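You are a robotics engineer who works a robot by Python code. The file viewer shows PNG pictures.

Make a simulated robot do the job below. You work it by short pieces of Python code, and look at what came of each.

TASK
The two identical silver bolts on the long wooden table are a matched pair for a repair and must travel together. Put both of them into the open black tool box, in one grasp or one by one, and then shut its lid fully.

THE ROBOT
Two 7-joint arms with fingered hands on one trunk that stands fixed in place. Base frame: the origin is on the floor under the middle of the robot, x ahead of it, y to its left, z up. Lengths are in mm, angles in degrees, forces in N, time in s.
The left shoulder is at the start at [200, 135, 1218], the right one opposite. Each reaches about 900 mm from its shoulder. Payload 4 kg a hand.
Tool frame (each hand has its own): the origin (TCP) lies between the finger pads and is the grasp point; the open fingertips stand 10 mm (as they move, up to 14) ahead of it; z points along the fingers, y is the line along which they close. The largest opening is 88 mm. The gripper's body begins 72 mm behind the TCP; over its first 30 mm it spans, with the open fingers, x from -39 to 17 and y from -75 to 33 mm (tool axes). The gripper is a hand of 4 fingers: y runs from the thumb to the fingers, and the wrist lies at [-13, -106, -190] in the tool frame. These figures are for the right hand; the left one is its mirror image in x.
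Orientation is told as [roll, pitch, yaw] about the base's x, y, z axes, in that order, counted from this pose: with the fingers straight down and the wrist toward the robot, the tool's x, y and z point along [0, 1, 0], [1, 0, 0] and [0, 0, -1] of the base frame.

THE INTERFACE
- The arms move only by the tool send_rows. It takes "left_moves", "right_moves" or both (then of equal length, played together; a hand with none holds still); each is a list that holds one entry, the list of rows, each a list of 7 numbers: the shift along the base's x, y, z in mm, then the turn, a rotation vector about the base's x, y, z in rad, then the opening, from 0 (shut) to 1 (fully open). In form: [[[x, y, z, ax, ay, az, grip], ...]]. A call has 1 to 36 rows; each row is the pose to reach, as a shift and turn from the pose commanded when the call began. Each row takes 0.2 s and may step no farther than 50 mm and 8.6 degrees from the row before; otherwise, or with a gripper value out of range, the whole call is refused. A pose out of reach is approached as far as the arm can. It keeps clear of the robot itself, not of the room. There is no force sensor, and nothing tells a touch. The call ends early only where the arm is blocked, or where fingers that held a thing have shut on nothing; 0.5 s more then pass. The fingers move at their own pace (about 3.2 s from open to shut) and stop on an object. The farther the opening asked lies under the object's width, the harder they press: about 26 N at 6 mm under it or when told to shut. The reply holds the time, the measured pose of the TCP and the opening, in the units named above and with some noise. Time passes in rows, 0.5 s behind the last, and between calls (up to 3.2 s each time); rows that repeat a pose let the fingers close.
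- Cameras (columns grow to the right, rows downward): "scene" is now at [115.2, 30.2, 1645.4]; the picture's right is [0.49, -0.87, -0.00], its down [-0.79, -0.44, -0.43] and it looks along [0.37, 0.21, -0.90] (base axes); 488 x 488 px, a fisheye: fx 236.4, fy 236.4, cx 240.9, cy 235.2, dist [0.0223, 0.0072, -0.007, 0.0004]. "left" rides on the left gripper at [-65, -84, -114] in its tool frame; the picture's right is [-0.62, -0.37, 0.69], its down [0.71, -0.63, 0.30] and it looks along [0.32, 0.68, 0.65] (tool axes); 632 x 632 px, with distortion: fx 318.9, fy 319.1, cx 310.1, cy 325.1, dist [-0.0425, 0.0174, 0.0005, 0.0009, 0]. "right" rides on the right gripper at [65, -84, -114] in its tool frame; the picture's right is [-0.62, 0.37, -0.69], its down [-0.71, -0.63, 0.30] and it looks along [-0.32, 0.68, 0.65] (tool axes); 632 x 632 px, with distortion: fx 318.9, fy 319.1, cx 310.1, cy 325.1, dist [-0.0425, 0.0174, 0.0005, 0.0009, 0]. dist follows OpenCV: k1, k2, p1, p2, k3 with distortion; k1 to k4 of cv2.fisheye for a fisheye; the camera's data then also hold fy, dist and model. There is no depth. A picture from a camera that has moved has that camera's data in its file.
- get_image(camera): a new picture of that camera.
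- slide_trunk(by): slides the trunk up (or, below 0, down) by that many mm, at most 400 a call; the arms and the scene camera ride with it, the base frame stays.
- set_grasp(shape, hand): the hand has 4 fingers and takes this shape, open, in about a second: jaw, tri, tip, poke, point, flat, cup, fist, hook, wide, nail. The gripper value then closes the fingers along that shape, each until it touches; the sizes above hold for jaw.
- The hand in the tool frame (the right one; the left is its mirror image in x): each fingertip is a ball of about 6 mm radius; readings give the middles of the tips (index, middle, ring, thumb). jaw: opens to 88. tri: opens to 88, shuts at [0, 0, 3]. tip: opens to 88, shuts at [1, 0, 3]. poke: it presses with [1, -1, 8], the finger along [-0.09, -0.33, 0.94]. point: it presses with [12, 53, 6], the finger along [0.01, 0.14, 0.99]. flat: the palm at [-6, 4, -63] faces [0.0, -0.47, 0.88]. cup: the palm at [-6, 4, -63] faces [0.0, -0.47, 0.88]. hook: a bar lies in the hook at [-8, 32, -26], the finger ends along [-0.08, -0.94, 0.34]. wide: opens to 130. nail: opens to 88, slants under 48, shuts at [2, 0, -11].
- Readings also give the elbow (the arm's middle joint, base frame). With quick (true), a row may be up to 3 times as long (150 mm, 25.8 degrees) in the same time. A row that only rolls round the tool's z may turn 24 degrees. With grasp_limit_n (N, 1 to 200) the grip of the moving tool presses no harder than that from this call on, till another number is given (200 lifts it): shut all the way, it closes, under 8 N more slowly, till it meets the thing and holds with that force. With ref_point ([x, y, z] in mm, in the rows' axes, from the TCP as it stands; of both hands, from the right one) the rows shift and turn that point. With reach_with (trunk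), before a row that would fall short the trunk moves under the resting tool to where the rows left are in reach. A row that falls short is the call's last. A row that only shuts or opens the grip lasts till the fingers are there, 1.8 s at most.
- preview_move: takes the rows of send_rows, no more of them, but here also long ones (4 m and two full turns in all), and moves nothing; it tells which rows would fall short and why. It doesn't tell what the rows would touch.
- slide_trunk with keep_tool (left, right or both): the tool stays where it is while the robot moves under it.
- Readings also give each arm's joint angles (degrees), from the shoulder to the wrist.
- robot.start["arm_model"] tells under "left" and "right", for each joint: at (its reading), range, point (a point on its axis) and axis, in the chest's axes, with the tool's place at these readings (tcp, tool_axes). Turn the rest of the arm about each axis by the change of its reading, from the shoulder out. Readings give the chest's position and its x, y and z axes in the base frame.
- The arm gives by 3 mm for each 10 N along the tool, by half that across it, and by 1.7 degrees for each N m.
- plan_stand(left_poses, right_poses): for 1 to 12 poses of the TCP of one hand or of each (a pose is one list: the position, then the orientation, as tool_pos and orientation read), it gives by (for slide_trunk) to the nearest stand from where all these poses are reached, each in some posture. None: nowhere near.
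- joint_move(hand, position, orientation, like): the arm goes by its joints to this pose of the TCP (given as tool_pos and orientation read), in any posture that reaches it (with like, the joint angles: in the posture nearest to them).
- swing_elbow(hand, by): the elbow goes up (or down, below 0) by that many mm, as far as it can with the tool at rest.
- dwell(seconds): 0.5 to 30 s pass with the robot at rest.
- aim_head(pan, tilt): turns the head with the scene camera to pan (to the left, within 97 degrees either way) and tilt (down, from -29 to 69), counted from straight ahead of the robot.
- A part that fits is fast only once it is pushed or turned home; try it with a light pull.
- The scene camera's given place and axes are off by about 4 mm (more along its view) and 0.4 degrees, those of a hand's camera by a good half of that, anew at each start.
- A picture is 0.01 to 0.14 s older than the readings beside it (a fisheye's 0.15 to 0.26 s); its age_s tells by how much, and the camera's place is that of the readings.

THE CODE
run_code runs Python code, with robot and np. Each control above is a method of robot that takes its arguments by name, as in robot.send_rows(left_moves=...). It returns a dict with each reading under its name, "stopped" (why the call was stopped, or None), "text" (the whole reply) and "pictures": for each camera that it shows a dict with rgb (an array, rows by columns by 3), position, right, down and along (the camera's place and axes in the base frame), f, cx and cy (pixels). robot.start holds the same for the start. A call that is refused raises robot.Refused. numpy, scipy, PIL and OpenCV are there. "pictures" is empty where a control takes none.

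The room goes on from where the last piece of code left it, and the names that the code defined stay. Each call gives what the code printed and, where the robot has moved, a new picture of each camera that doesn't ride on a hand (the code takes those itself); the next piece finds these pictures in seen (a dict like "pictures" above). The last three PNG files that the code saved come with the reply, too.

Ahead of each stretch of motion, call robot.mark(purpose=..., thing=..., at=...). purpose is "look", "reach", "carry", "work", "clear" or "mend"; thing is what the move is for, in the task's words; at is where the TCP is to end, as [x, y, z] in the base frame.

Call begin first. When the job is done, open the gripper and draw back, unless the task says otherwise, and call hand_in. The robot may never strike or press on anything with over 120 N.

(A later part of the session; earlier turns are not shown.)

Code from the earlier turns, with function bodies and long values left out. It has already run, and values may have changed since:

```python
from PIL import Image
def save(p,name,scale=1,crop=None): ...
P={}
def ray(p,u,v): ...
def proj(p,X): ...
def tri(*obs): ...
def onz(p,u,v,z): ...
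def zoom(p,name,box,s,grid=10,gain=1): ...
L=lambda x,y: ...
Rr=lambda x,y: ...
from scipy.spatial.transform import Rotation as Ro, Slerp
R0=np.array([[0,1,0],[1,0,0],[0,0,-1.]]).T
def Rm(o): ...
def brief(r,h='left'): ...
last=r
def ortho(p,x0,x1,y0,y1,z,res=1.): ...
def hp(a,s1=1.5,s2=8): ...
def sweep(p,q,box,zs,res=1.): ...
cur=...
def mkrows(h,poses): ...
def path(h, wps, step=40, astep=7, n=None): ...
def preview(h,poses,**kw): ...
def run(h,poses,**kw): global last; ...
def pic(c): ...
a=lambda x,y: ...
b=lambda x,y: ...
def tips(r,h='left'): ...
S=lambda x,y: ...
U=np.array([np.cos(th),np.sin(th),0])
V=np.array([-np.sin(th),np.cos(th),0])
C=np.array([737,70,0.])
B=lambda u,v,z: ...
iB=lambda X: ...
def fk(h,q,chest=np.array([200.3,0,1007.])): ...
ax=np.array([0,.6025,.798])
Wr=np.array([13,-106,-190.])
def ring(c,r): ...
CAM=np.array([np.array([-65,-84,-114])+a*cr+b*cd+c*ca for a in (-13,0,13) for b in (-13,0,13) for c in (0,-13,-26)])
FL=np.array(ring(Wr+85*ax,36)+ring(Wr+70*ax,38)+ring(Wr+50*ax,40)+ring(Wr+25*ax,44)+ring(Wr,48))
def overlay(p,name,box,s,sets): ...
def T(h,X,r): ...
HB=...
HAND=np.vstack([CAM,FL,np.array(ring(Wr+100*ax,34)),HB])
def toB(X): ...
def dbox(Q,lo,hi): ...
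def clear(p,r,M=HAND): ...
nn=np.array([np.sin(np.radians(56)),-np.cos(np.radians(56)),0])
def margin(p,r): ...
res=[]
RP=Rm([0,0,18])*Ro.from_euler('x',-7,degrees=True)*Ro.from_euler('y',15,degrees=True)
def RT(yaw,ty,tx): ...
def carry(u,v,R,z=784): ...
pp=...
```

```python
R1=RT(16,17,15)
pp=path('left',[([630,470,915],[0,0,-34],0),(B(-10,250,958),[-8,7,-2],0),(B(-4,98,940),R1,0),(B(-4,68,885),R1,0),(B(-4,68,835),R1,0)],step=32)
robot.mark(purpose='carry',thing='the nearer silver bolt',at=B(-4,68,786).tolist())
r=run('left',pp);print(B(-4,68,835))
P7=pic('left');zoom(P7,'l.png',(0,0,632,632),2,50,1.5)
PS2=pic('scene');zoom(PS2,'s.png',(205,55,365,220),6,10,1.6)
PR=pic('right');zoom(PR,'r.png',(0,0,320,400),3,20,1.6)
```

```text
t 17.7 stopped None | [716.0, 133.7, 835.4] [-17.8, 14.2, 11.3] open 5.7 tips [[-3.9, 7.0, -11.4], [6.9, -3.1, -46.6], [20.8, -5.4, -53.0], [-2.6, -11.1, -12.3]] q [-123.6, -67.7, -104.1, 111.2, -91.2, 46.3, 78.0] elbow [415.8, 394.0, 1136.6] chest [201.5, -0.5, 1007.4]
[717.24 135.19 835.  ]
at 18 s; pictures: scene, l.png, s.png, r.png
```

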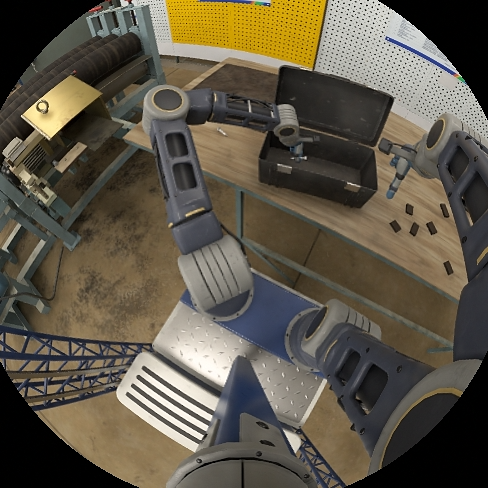

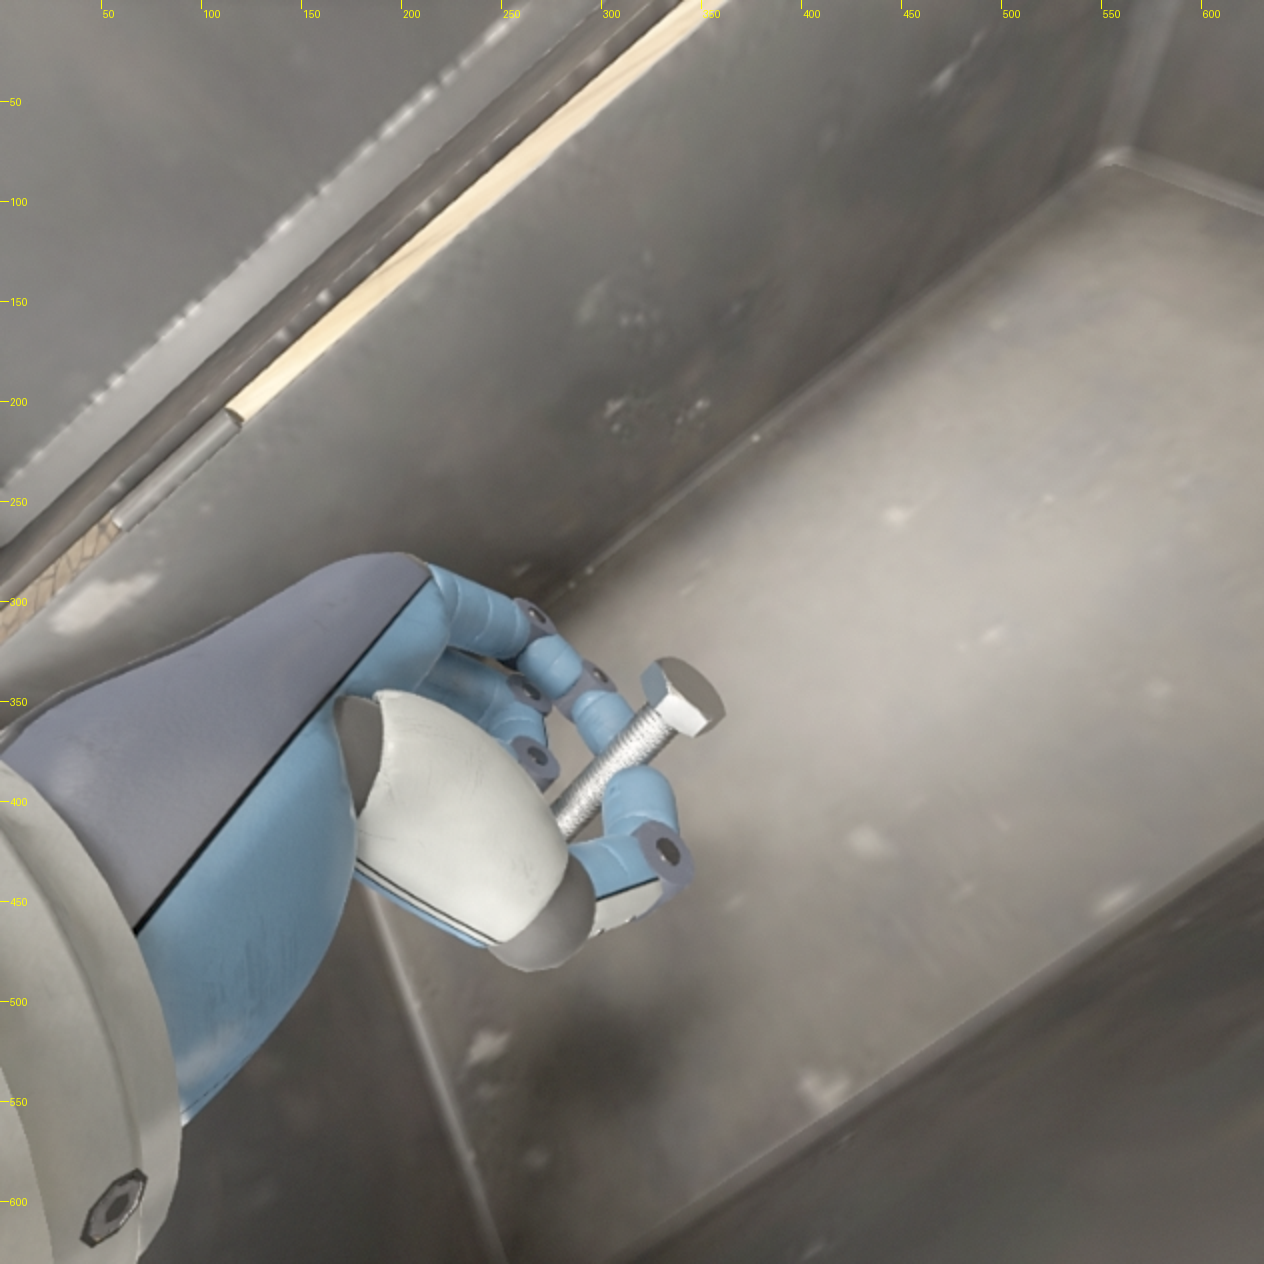

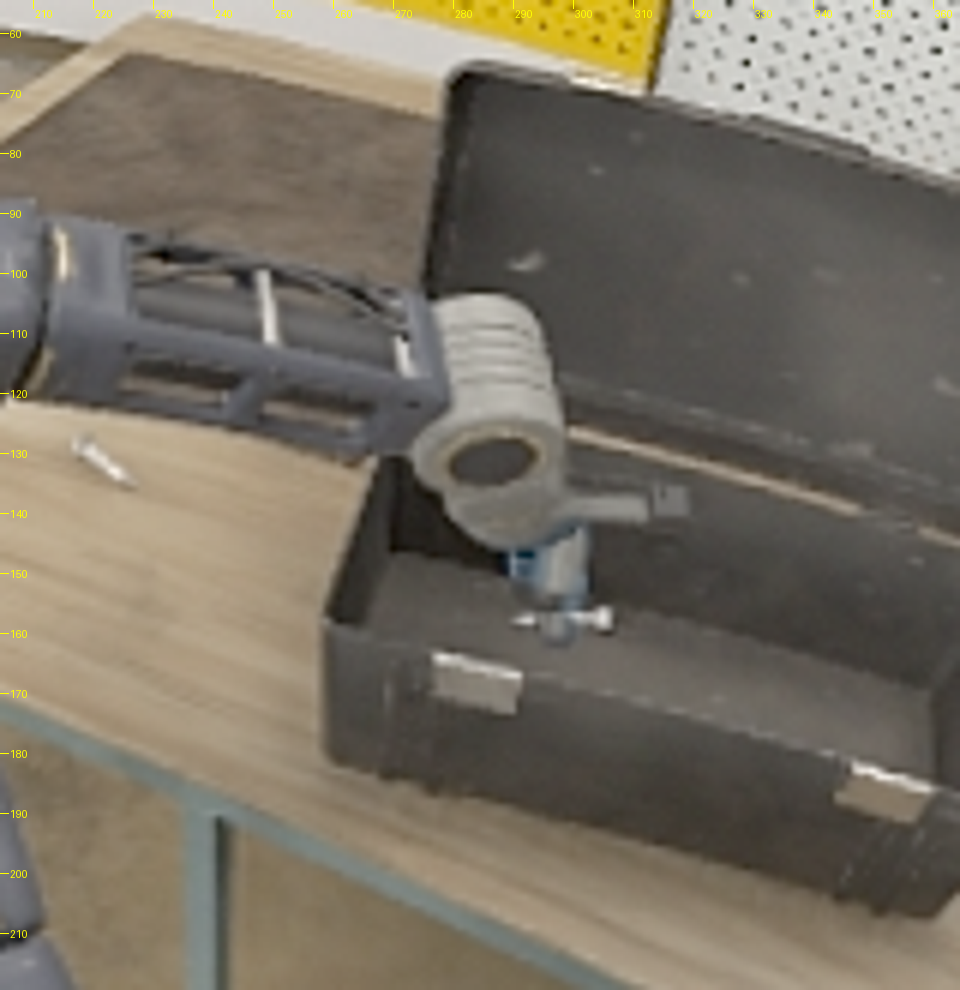

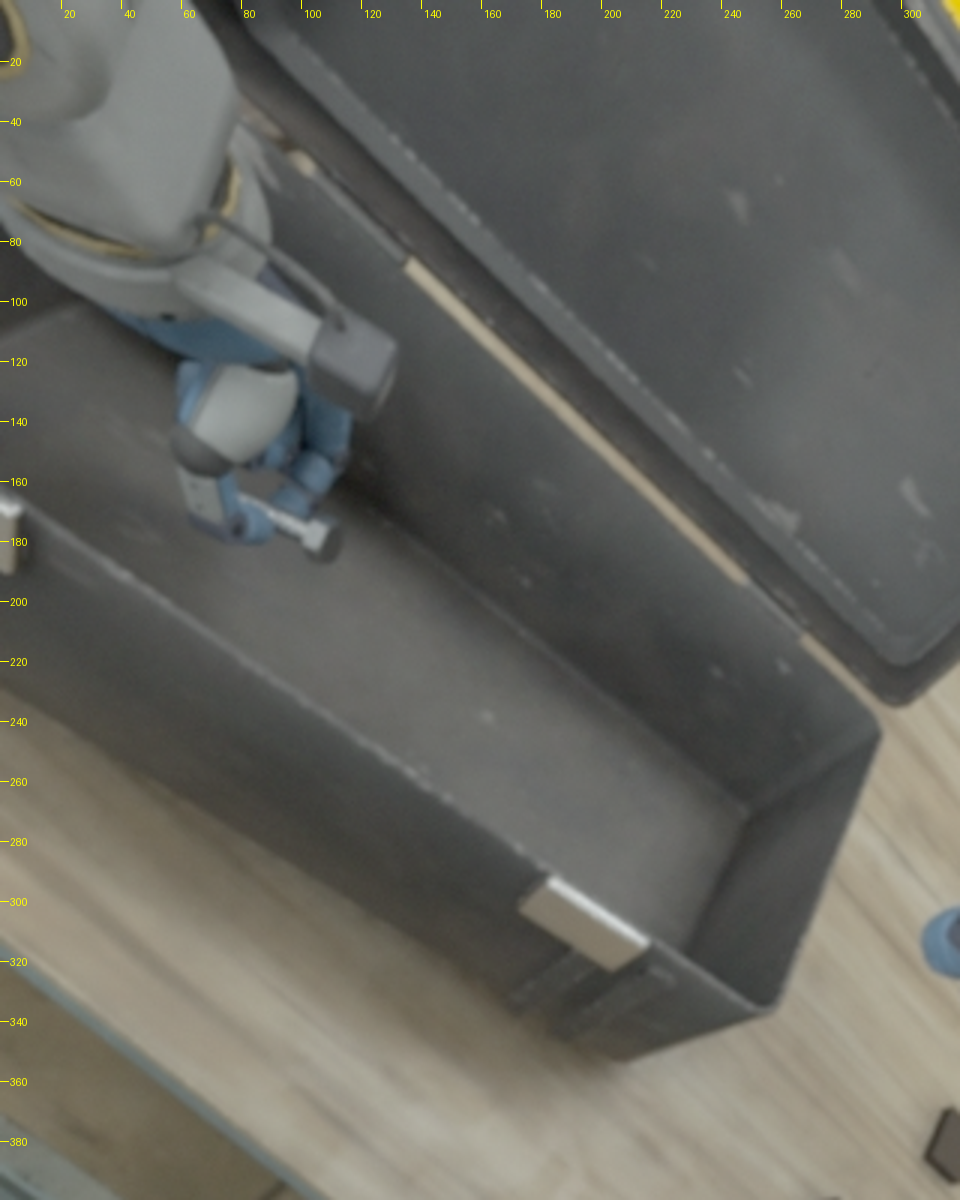

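```python
a=lambda x,y:(P7,x/2-.5,y/2-.5)
for o in [(a(895,515),(PR,487/3-.5,716/3-.5)),(a(895,515),L(649,641)),(a(895,515),Rr(367,868)),(a(487,1047),L(548,931)),(a(1115,900),Rr(177,882)),(a(756,438),L(562,637)),(a(236,415),L(383,697),Rr(286,557)),(a(118,524),L(346,748),Rr(214,500))]:
    X,e=tri(*o);print(iB(X),e)
for xy in [(400,960),(480,1200),(700,1200),(1240,840),(620,570),(1100,170)]: print(iB(onz(*a(*xy),784)))
print(tips(last))
```

```text
[ 31.8 -37.5 783.3] [0.4, 0.4]
[ 26.1 -32.4 795.4] [0.0, 0.0]
[ 32.8 -38.2 780.9] [0.2, 0.2]
[-26.5 169.8 782.6] [1.0, 1.0]
[-75.6  21.9 869.8] [5.5, 5.5]
[ 98.1 -28.8 775.4] [1.1, 1.1]
[107.5  93.5 901.9] [0.7, 0.4, 0.7]
[109.5 135.3 901.7] [1.8, 1.1, 0.7]
[ 12.2 186.7 784. ]
[-60.9 188.7 784. ]
[-89.1 128.  784. ]
[-89.8 -32.4 784. ]
[ 82.1  45.  784. ]
[  88.5 -177.2  784. ]
[[725.6  135.38 845.36]
 [719.14 155.55 877.13]
 [714.42 170.1  879.48]
 [708.2  133.45 850.25]]
at 18 s; pictures: none, as the robot has not moved
```

```python
pp=[(B(-4,68,z),R1,0) for z in (820,802,790,785)]+[(B(-4,68,785),R1,24/88)]
r=run('left',pp)
P8=pic('left');zoom(P8,'l.png',(150,200,500,550),3,50,1.3)
PR=pic('right');zoom(PR,'r.png',(0,0,320,400),3,20,1.6)
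```

```text
t 19.5 stopped None | [714.5, 133.2, 787.0] [-17.7, 14.2, 11.3] open 24.4 tips [[-2.5, 18.7, -10.8], [7.1, -3.1, -42.0], [21.3, -5.7, -47.9], [-2.8, -18.7, -10.9]] q [-123.6, -77.1, -104.4, 111.5, -101.9, 49.7, 81.0] elbow [426.0, 411.9, 1078.9] chest [201.5, -0.5, 1007.9]
at 20 s; pictures: scene, l.png, r.png
```

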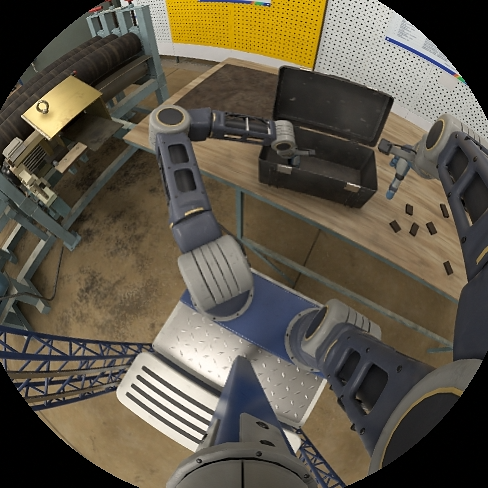

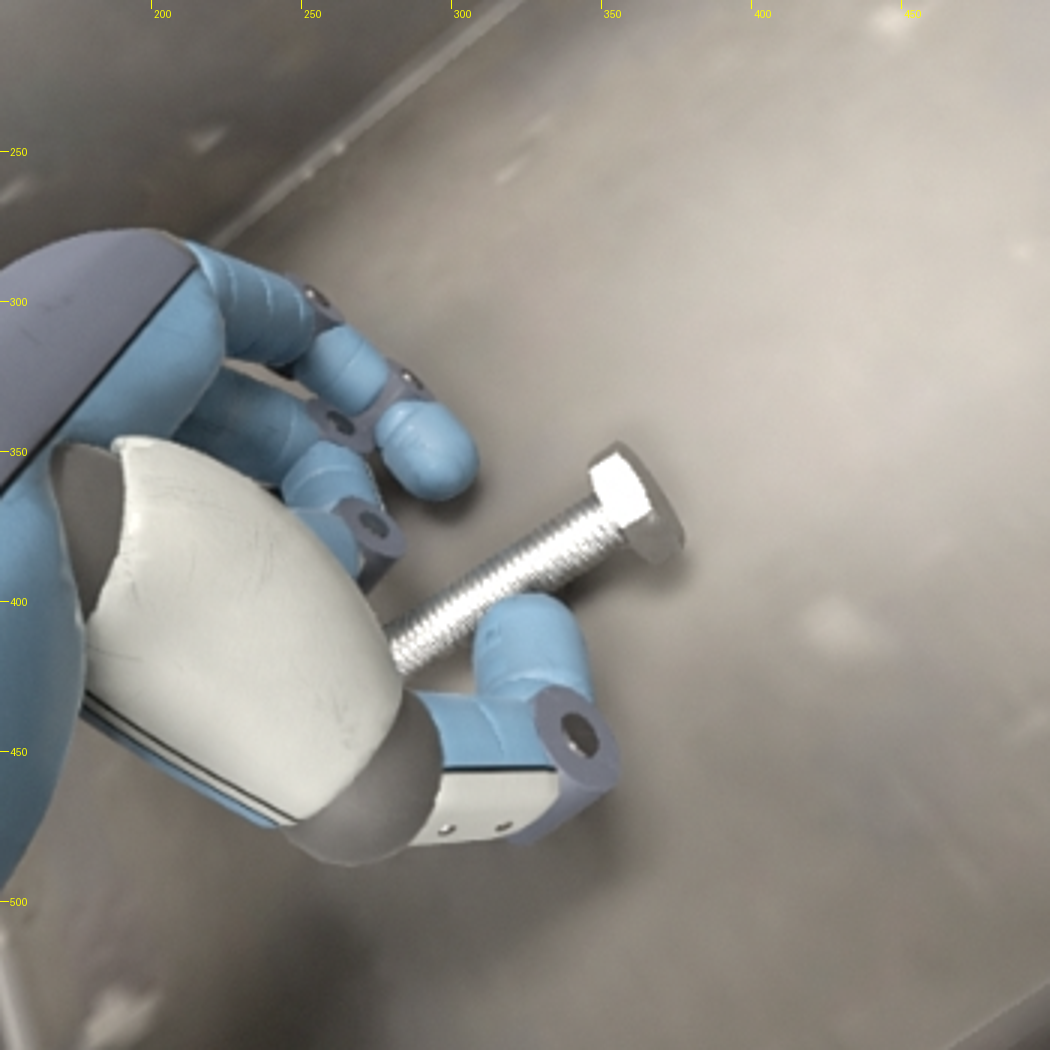

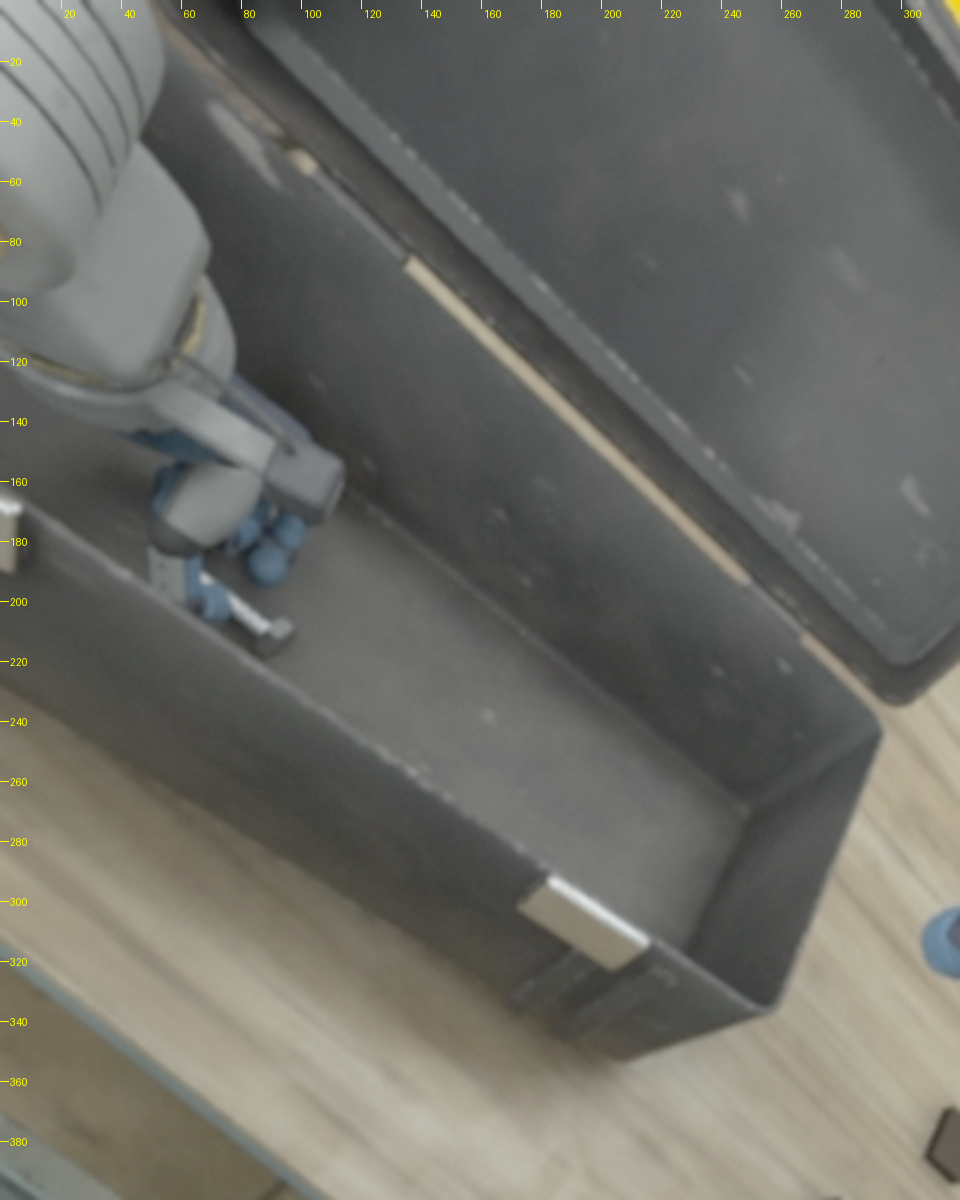

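```python
g=24/88
pp=path('left',[(B(-4,69,880),R1,g),(B(-2,105,940),R1,g),(B(35,240,950),[-8,7,-5],g),([765,450,900],[0,0,-21],g),([769,493,825],[0,0,-23],g)],step=38)
preview('left',pp);print(np.array([[*iB(p[0]),clear(p[0],p[1])] for p in pp]))
t=robot.preview_move(left_moves=[mkrows('left',pp+[(np.array([772,495,772.]),Rm([0,0,-23]),g)])])['text'];print(t)
if t.startswith('every'):
    robot.mark(purpose='reach',thing='the second silver bolt',at=[769,493,825])
    r=run('left',pp)
    P9=pic('left');zoom(P9,'l.png',(230,280,450,510),5,20)
    Image.fromarray(np.hstack([ortho(p,720,820,445,545,787,.2) for p in (P['left'],P9)])).save('o.png')
    PR=pic('right');zoom(PR,'r.png',(0,0,320,400),3,20,1.6)
```

```text
16 every row is in reach
left fingertips at the last pose, as now bent (base frame): [[783.0, 483.0, 837.0], [768.0, 500.0, 868.0], [770.0, 514.0, 874.0], [749.0, 498.0, 837.0]]
[[  -4.     68.    801.3    28.78]
 [  -4.     68.3   836.4    34.5 ]
 [  -4.     68.8   873.     35.78]
 [  -4.3    79.    912.1    49.14]
 [  -2.2   104.1   939.7    58.19]
 [   5.3   134.    944.6    50.03]
 [  15.6   172.5   947.9    39.43]
 [  27.    213.    949.6    28.14]
 [  38.4   249.3   949.7    17.26]
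 [  57.7   282.9   943.6    -2.  ]
 [  82.3   314.6   931.3   -27.28]
 [ 104.6   343.    914.9   -50.82]
 [ 117.4   367.    896.2   -65.69]
 [ 124.7   386.8   867.   -251.48]
 [ 128.7   399.4   837.8  -266.61]
 [ 129.9   403.8   825.   -281.83]]
every row is in reach
left fingertips at the last pose, as now bent (base frame): [[786.0, 485.0, 784.0], [771.0, 502.0, 815.0], [773.0, 516.0, 821.0], [752.0, 500.0, 784.0]]
t 23.1 stopped None | [769.4, 492.3, 824.6] [-0.2, 0.1, -23.0] open 25.0 tips [[-2.5, 18.7, -10.8], [6.9, -3.5, -39.8], [20.6, -6.1, -46.5], [-0.6, -19.2, -12.7]] q [-112.7, -80.3, -107.1, 59.2, -47.0, 51.7, -44.9] elbow [370.8, 448.8, 1058.1] chest [201.4, -0.3, 1007.0]
at 23 s; pictures: scene, l.png, o.png, r.png
```

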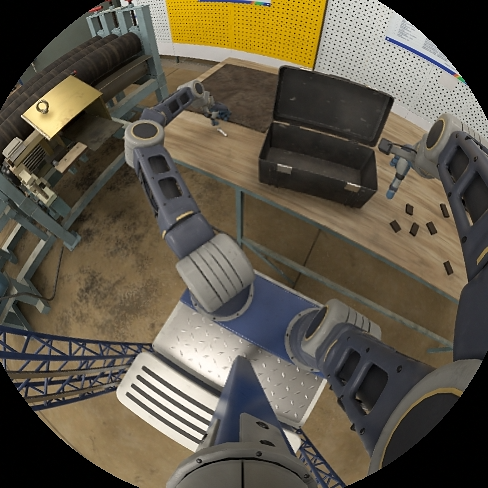

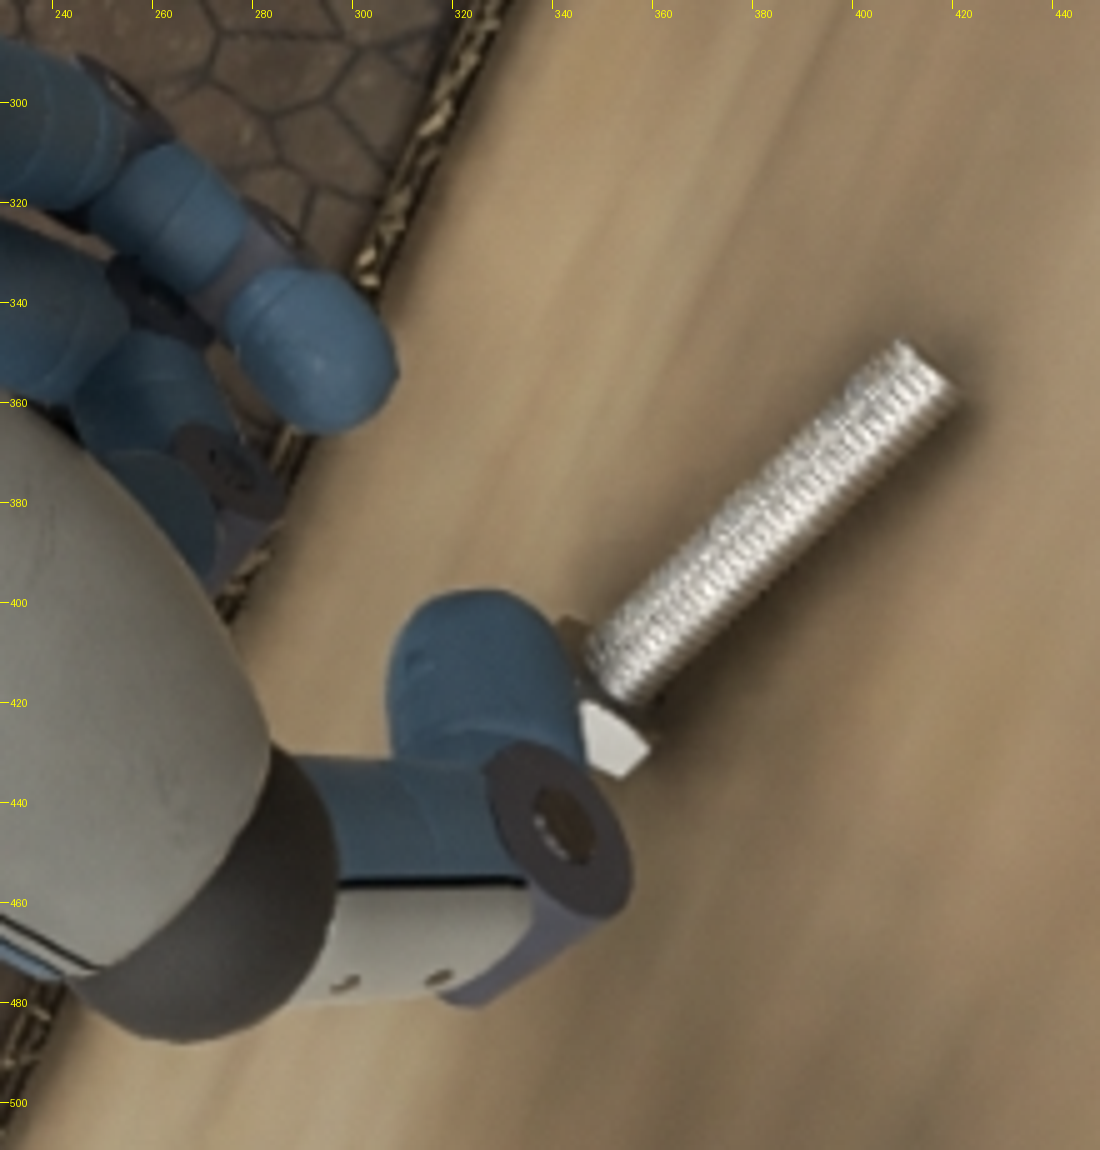

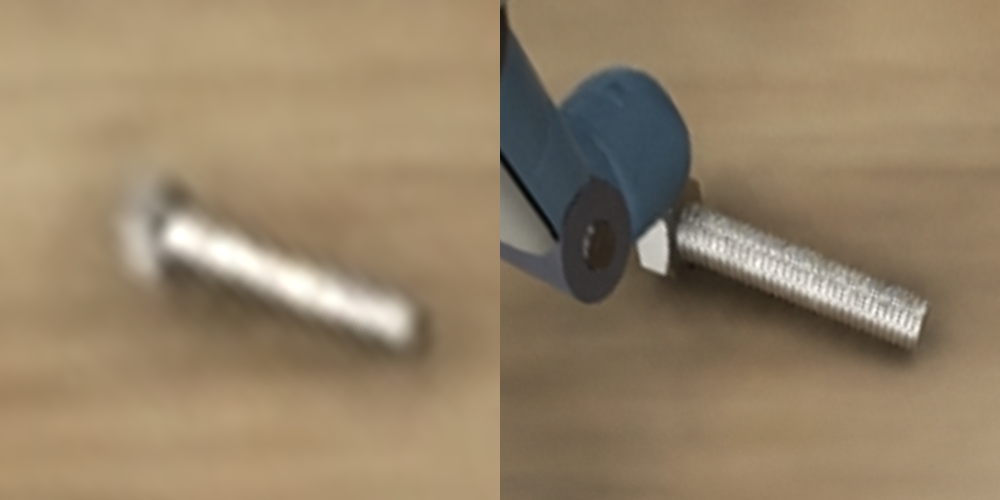

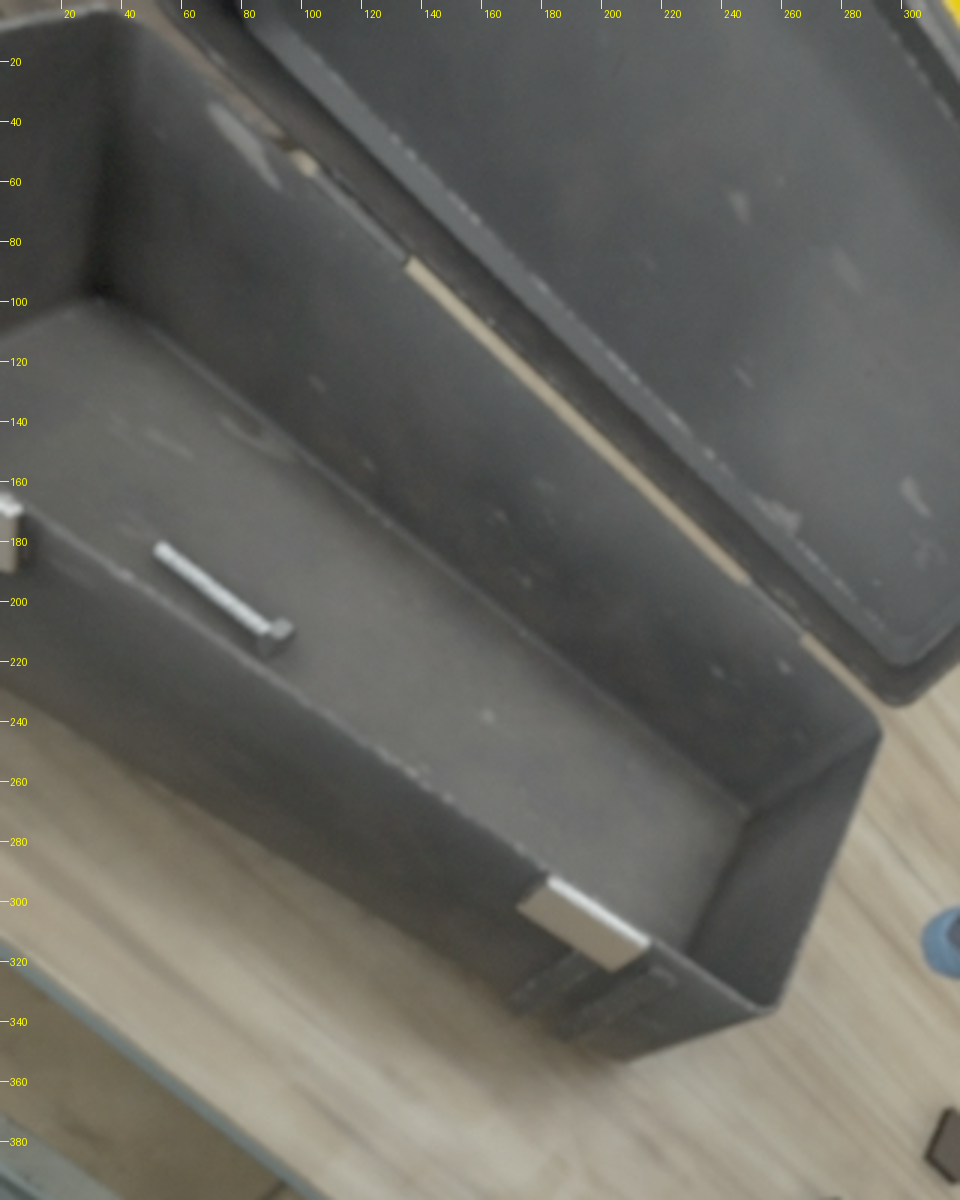

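```python
robot.mark(purpose='reach',thing='the second silver bolt',at=[769,494,775])
o=Rm([0,0,-22.5])
r=run('left',[(np.array([769.6,495.3,z]),o,g) for z in (811,794,782,774)])
P10=pic('left');zoom(P10,'l.png',(230,280,420,490),5,20)
```

```text
t 24.4 stopped None | [769.6, 493.5, 776.2] [0.1, -0.3, -22.5] open 25.0 tips [[-2.5, 18.7, -10.8], [7.3, -3.6, -41.2], [20.6, -6.1, -46.5], [-0.6, -19.2, -12.7]] q [-113.4, -83.1, -111.7, 59.1, -44.9, 46.3, -47.8] elbow [374.9, 450.4, 1039.9] chest [201.4, -0.4, 1007.1]
at 24 s; pictures: scene, l.png
```

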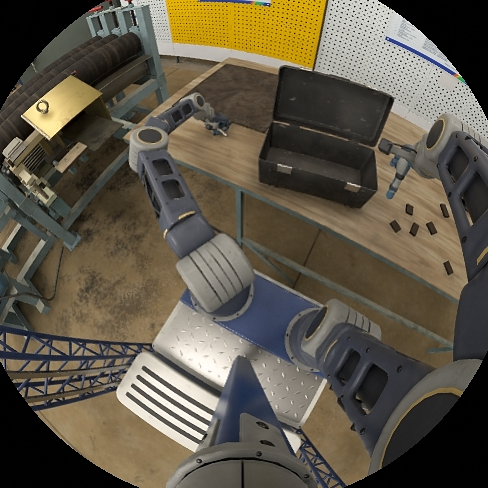

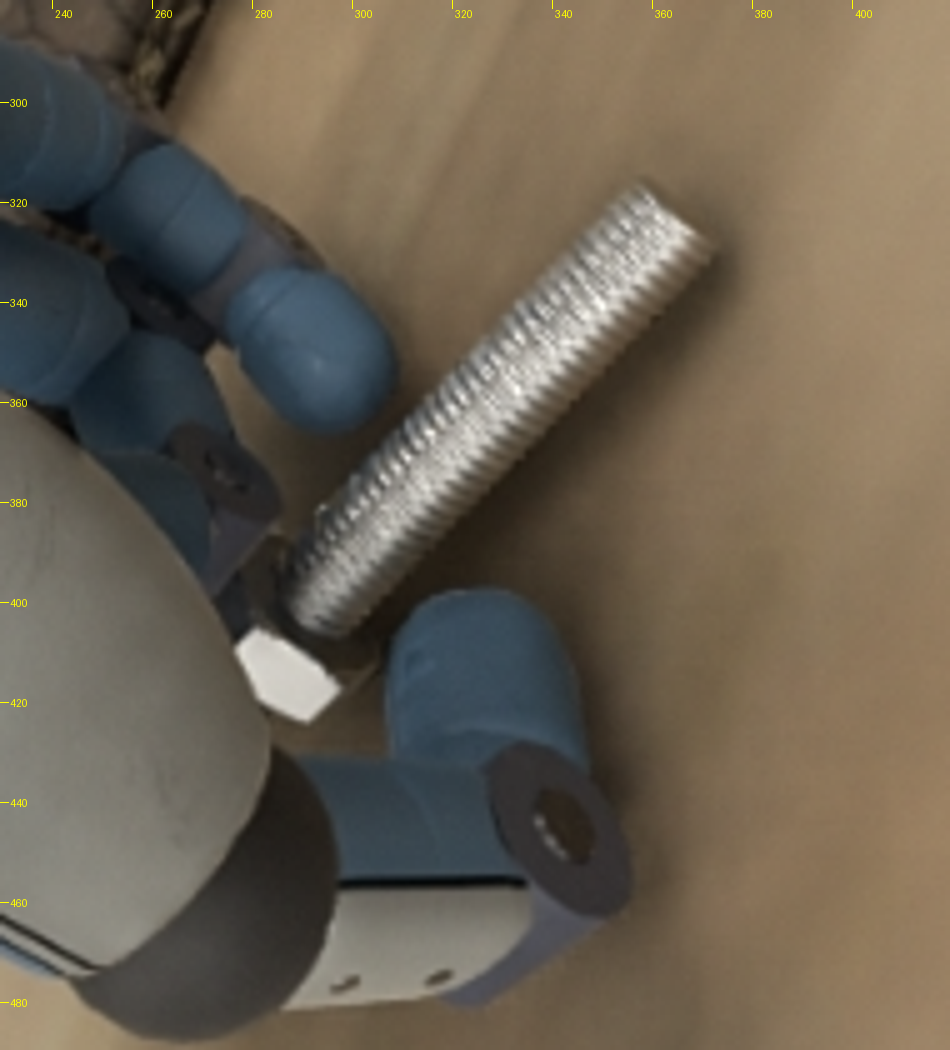

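```python
p,o,g=cur['left']
r=run('left',[(p,o,0)],grasp_limit_n=5)
P11=pic('left');zoom(P11,'l0.png',(230,280,420,490),5,20)
if 3<r['left_opening']<12:
    robot.mark(purpose='carry',thing='the second silver bolt',at=[769,494,815])
    r=run('left',[(p+[0,0,z],o,0) for z in (6,14,22,30,40)])
    P12=pic('left');zoom(P12,'l.png',(230,280,420,490),5,20)
print('bolt1 tip',iB(onz(PR,158/3-.5,550/3-.5,788)),'head',iB(onz(PR,277/3-.5,641/3-.5,791)), iB(onz(P8,150+640/3,200+505/3,791)),iB(onz(P8,150+400/3,200+660/3,789)))
for yaw,ty,tx in [(18,3,17),(16,0,15),(16,0,12),(13.5,0,17),(13.5,-3,17)]:
    R=RT(yaw,ty,tx);print(yaw,ty,tx)
    for v in (120,125,130,135,140): print('  ',v,[(u,round(clear(B(u,v,784),R)),round(margin(B(u,v,784),R))) for u in (-10,-5,0,5)])
```

```text
t 26.1 stopped None | [768.1, 495.1, 775.1] [0.0, -0.2, -22.5] open 5.4 tips [[-3.1, 5.8, -11.4], [7.2, -3.4, -45.5], [21.0, -6.1, -50.3], [-1.4, -11.4, -11.3]] q [-113.4, -83.2, -111.8, 59.1, -44.9, 46.3, -47.8] elbow [374.9, 450.4, 1039.9] chest [201.4, -0.3, 1007.0]
t 27.5 stopped None | [767.8, 494.6, 814.7] [0.0, -0.1, -22.5] open 5.4 tips [[-3.2, 6.7, -9.8], [7.2, -3.4, -45.5], [21.0, -4.7, -52.2], [-1.4, -11.4, -11.3]] q [-113.0, -79.7, -110.4, 59.7, -44.0, 49.0, -46.2] elbow [369.7, 449.8, 1059.3] chest [201.4, -0.3, 1007.0]
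bolt1 tip [ -7.  102.7 788. ] head [-11.9  48.5 791. ] [-13.2  49.1 791. ] [ -9.1  94.8 789. ]
18 3 17
   120 [(-10, 23, 15), (-5, 23, 12), (0, 19, 8), (5, 14, 5)]
   125 [(-10, 18, 19), (-5, 18, 15), (0, 18, 12), (5, 14, 8)]
   130 [(-10, 13, 22), (-5, 13, 19), (0, 13, 16), (5, 13, 12)]
   135 [(-10, 8, 26), (-5, 8, 23), (0, 8, 19), (5, 8, 16)]
   140 [(-10, 3, 30), (-5, 3, 26), (0, 3, 23), (5, 3, 20)]
16 0 15
   120 [(-10, 20, 12), (-5, 24, 8), (0, 21, 5), (5, 16, 2)]
   125 [(-10, 20, 16), (-5, 24, 12), (0, 21, 9), (5, 16, 5)]
   130 [(-10, 19, 19), (-5, 19, 16), (0, 19, 12), (5, 16, 9)]
   135 [(-10, 14, 23), (-5, 14, 20), (0, 14, 16), (5, 14, 13)]
   140 [(-10, 9, 27), (-5, 9, 23), (0, 9, 20), (5, 9, 16)]
16 0 12
   120 [(-10, 13, 19), (-5, 16, 16), (0, 20, 12), (5, 19, 9)]
   125 [(-10, 13, 23), (-5, 16, 19), (0, 20, 16), (5, 19, 12)]
   130 [(-10, 13, 26), (-5, 16, 23), (0, 19, 20), (5, 19, 16)]
   135 [(-10, 13, 30), (-5, 14, 27), (0, 14, 23), (5, 14, 20)]
   140 [(-10, 9, 34), (-5, 9, 30), (0, 9, 27), (5, 9, 24)]
13.5 0 17
   120 [(-10, 22, 8), (-5, 25, 5), (0, 20, 1), (5, 15, -2)]
   125 [(-10, 22, 12), (-5, 23, 9), (0, 20, 5), (5, 15, 2)]
   130 [(-10, 18, 16), (-5, 18, 12), (0, 18, 9), (5, 15, 5)]
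   135 [(-10, 13, 19), (-5, 13, 16), (0, 13, 13), (5, 13, 9)]
   140 [(-10, 8, 23), (-5, 8, 20), (0, 8, 16), (5, 8, 13)]
13.5 -3 17
   120 [(-10, 20, 0), (-5, 24, -3), (0, 20, -7), (5, 15, -10)]
   125 [(-10, 20, 4), (-5, 24, 0), (0, 20, -3), (5, 15, -6)]
   130 [(-10, 20, 7), (-5, 24, 4), (0, 20, 1), (5, 15, -3)]
   135 [(-10, 20, 11), (-5, 20, 8), (0, 20, 4), (5, 15, 1)]
   140 [(-10, 15, 15), (-5, 15, 11), (0, 15, 8), (5, 15, 5)]
at 27 s; pictures: scene, l0.png, l.png
```

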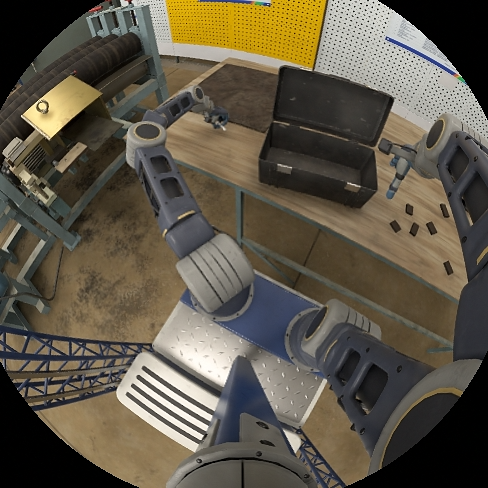

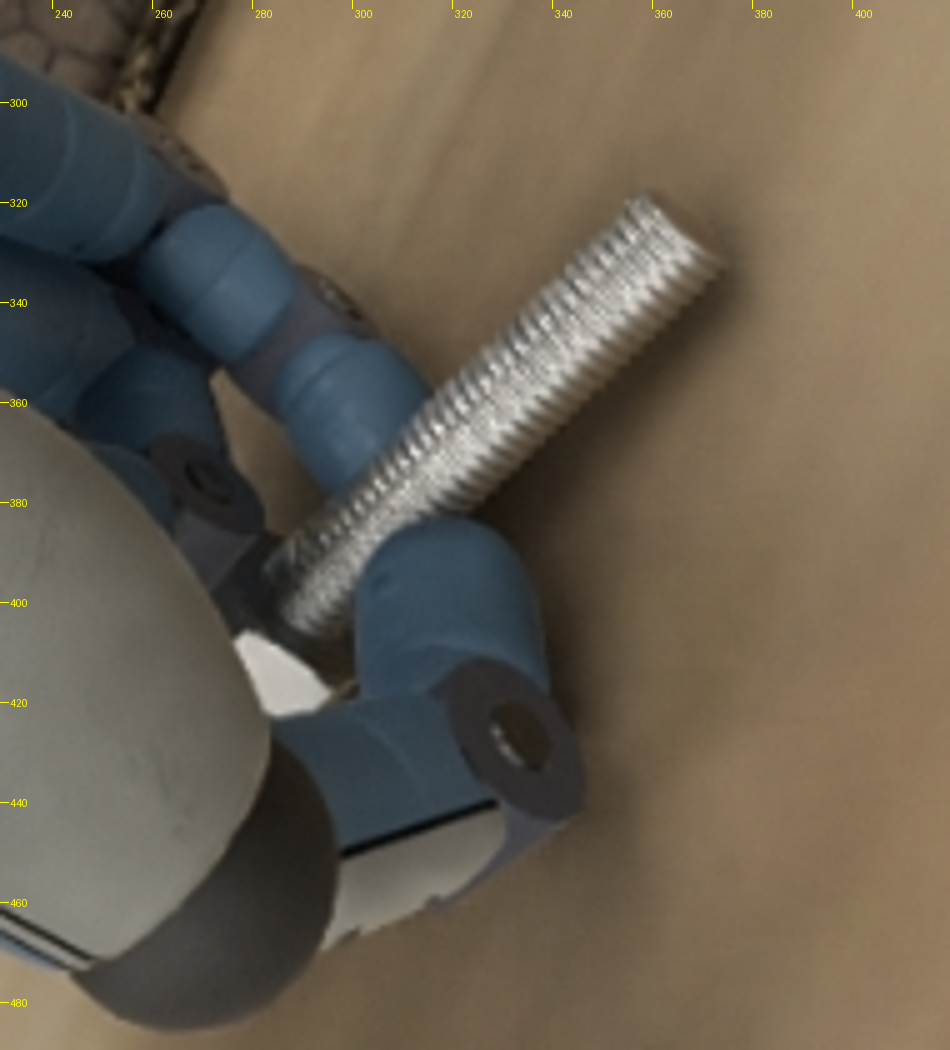

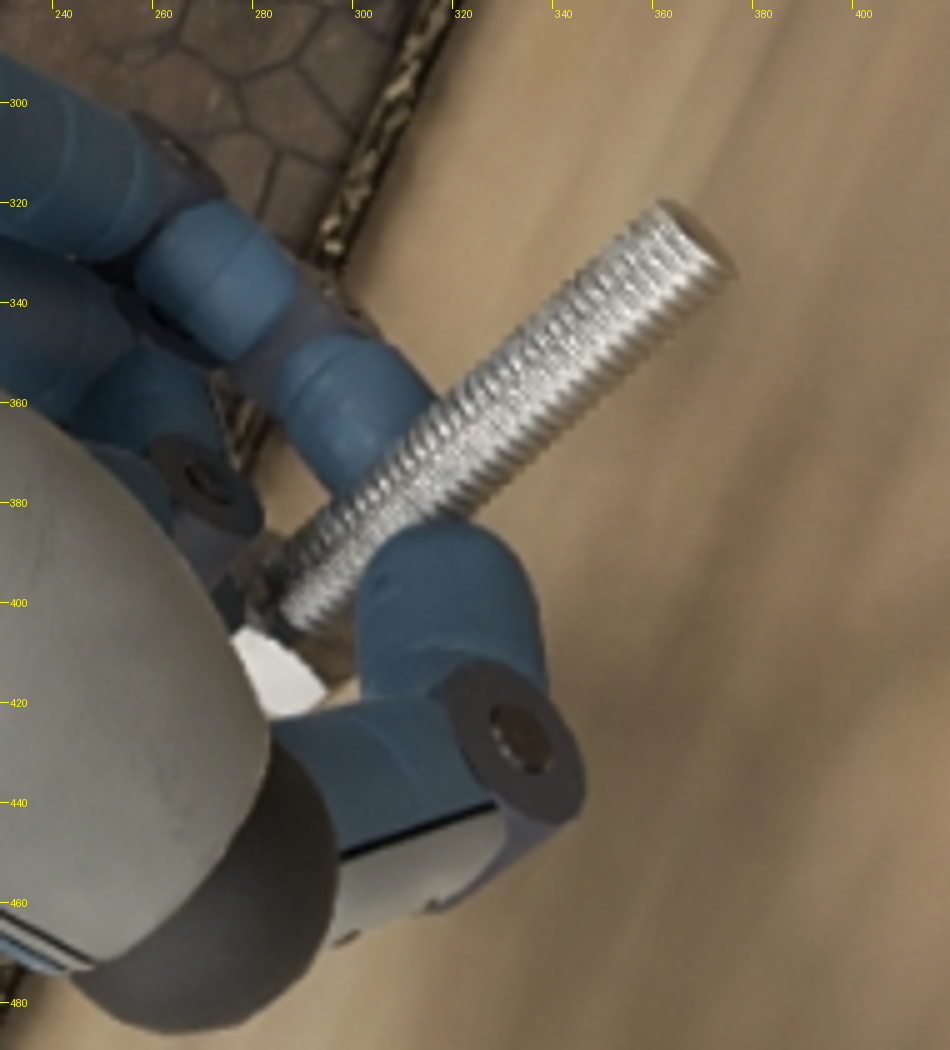

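```python
R2=RT(16,0,13)
pp=path('left',[([755,455,905],[0,2,-17],0),(B(25,265,955),[0,8,3],0),(B(1,155,940),R2,0),(B(1,131,885),R2,0),(B(1,131,800),R2,0)],step=32)+[(B(1,131,790),R2,0),(B(1,131,784),R2,0)]
t=robot.preview_move(left_moves=[mkrows('left',pp)])['text'];print(t)
print(np.array([[*iB(p[0]),clear(p[0],p[1])] for p in pp]))
if t.startswith('every'):
    robot.mark(purpose='carry',thing='the second silver bolt',at=B(1,131,784).tolist())
    r=run('left',pp)
    P13=pic('left');zoom(P13,'l.png',(150,200,500,550),3,50,1.3)
    PR=pic('right');zoom(PR,'r.png',(0,0,320,400),3,20,1.6)
```

```text
every row is in reach
left fingertips at the last pose, as now bent (base frame): [[716.0, 196.0, 793.0], [711.0, 205.0, 829.0], [707.0, 219.0, 836.0], [698.0, 192.0, 799.0]]
[[ 129.6   403.2   827.7  -269.99]
 [ 124.6   395.2   857.   -259.11]
 [ 116.7   383.6   884.9   -68.64]
 [ 107.2   370.    905.2   -55.24]
 [  92.3   353.1   920.9   -37.82]
 [  71.3   332.3   935.3   -14.37]
 [  49.3   308.5   946.7     9.69]
 [  31.7   282.5   953.6    28.92]
 [  22.6   254.7   954.8    38.72]
 [  15.    221.8   952.9    46.21]
 [   7.7   188.5   948.7    53.24]
 [   2.2   161.7   942.6    57.07]
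 [   0.2   144.2   928.     45.87]
 [   0.9   132.    894.9    24.82]
 [   1.    131.    864.8    22.34]
 [   1.    131.    834.4    22.34]
 [   1.    131.    810.2    22.34]
 [   1.    131.    800.     22.34]
 [   1.    131.    790.     18.78]
 [   1.    131.    784.     17.91]]
t 31.8 stopped None | [705.8, 196.9, 784.5] [0.0, 13.2, 15.7] open 4.3 tips [[-3.2, 6.7, -9.8], [7.2, -3.4, -45.5], [20.7, -4.7, -51.0], [-3.2, -12.6, -11.1]] q [-123.9, -75.4, -104.6, 110.7, -105.4, 64.0, 76.3] elbow [422.5, 404.4, 1092.4] chest [201.5, -0.5, 1007.6]
at 32 s; pictures: scene, l.png, r.png
```

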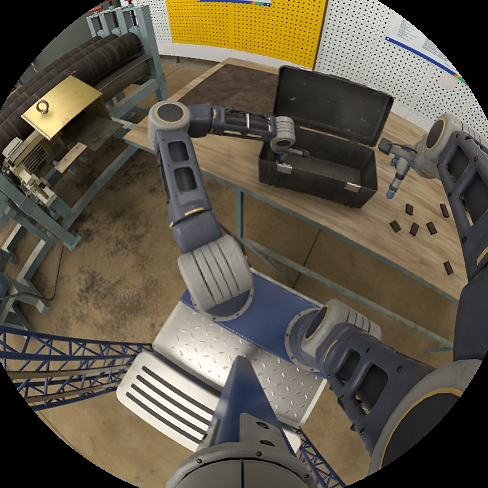

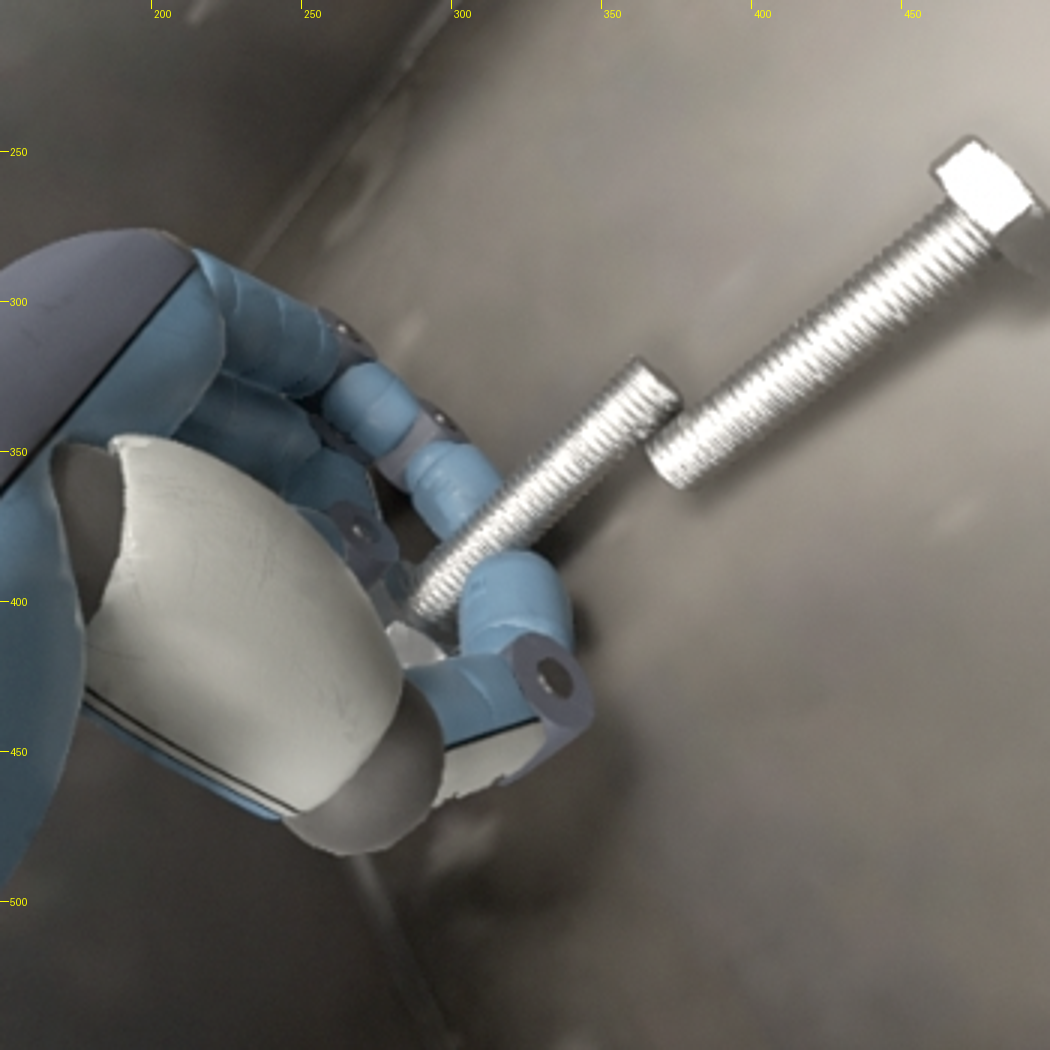

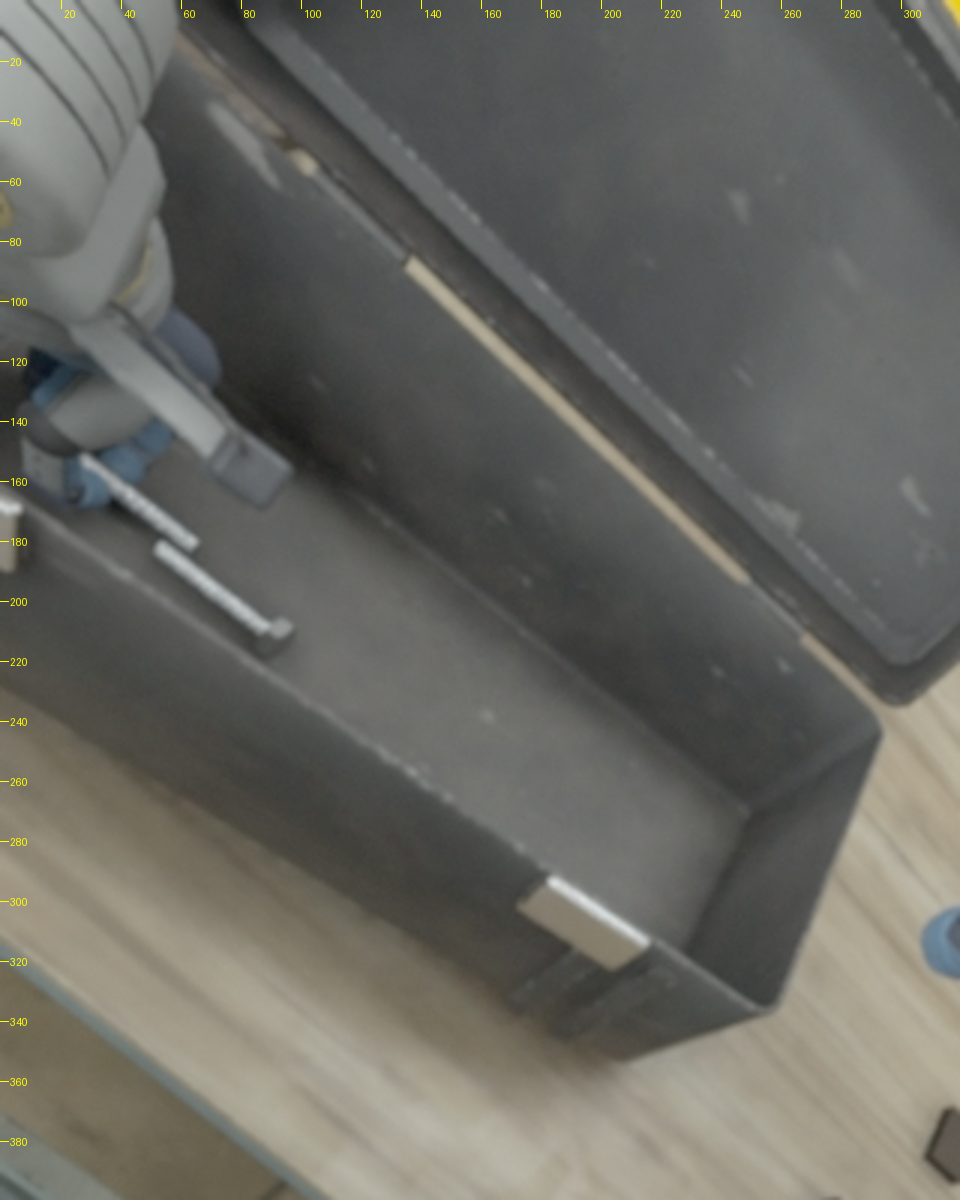

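```python
g=24/88
p,o,_=cur['left']
cur['left'][2]=g
pp=[(p,o,g)]+path('left',[(B(1,131,880),R2,g),(B(-5,155,945),R2,g),(B(-15,260,985),[0,2,-18],.6),([630,440,1005],[0,-8,-50],1)],step=36)
t=robot.preview_move(left_moves=[mkrows('left',pp)])['text'];print(t)
if t.startswith('every'):
    robot.mark(purpose='clear',thing='the second silver bolt',at=[630,440,1005])
    r=run('left',pp)
    P14=pic('left');zoom(P14,'l.png',(0,0,632,400),2,50,1.5)
    PR=pic('right');zoom(PR,'r.png',(0,0,420,400),3,20,1.6)
    PS3=pic('scene');zoom(PS3,'s.png',(265,55,405,130),8,10,1.6)
```

```text
every row is in reach
left fingertips at the last pose, as now bent (base frame): [[630.0, 433.0, 1017.0], [628.0, 451.0, 1050.0], [637.0, 462.0, 1055.0], [618.0, 448.0, 1015.0]]
t 36.3 stopped None | [629.9, 440.5, 1005.2] [0.1, -7.9, -50.1] open 77.2 tips [[0.2, 49.7, 2.2], [6.8, -2.6, -40.1], [21.5, -6.6, -46.6], [0.3, -50.2, 1.2]] q [-91.5, -72.8, -83.4, 79.6, -36.2, 74.3, -58.9] elbow [248.2, 478.4, 1116.3] chest [201.3, -0.3, 1007.2]
at 37 s; pictures: scene, l.png, r.png, s.png
```

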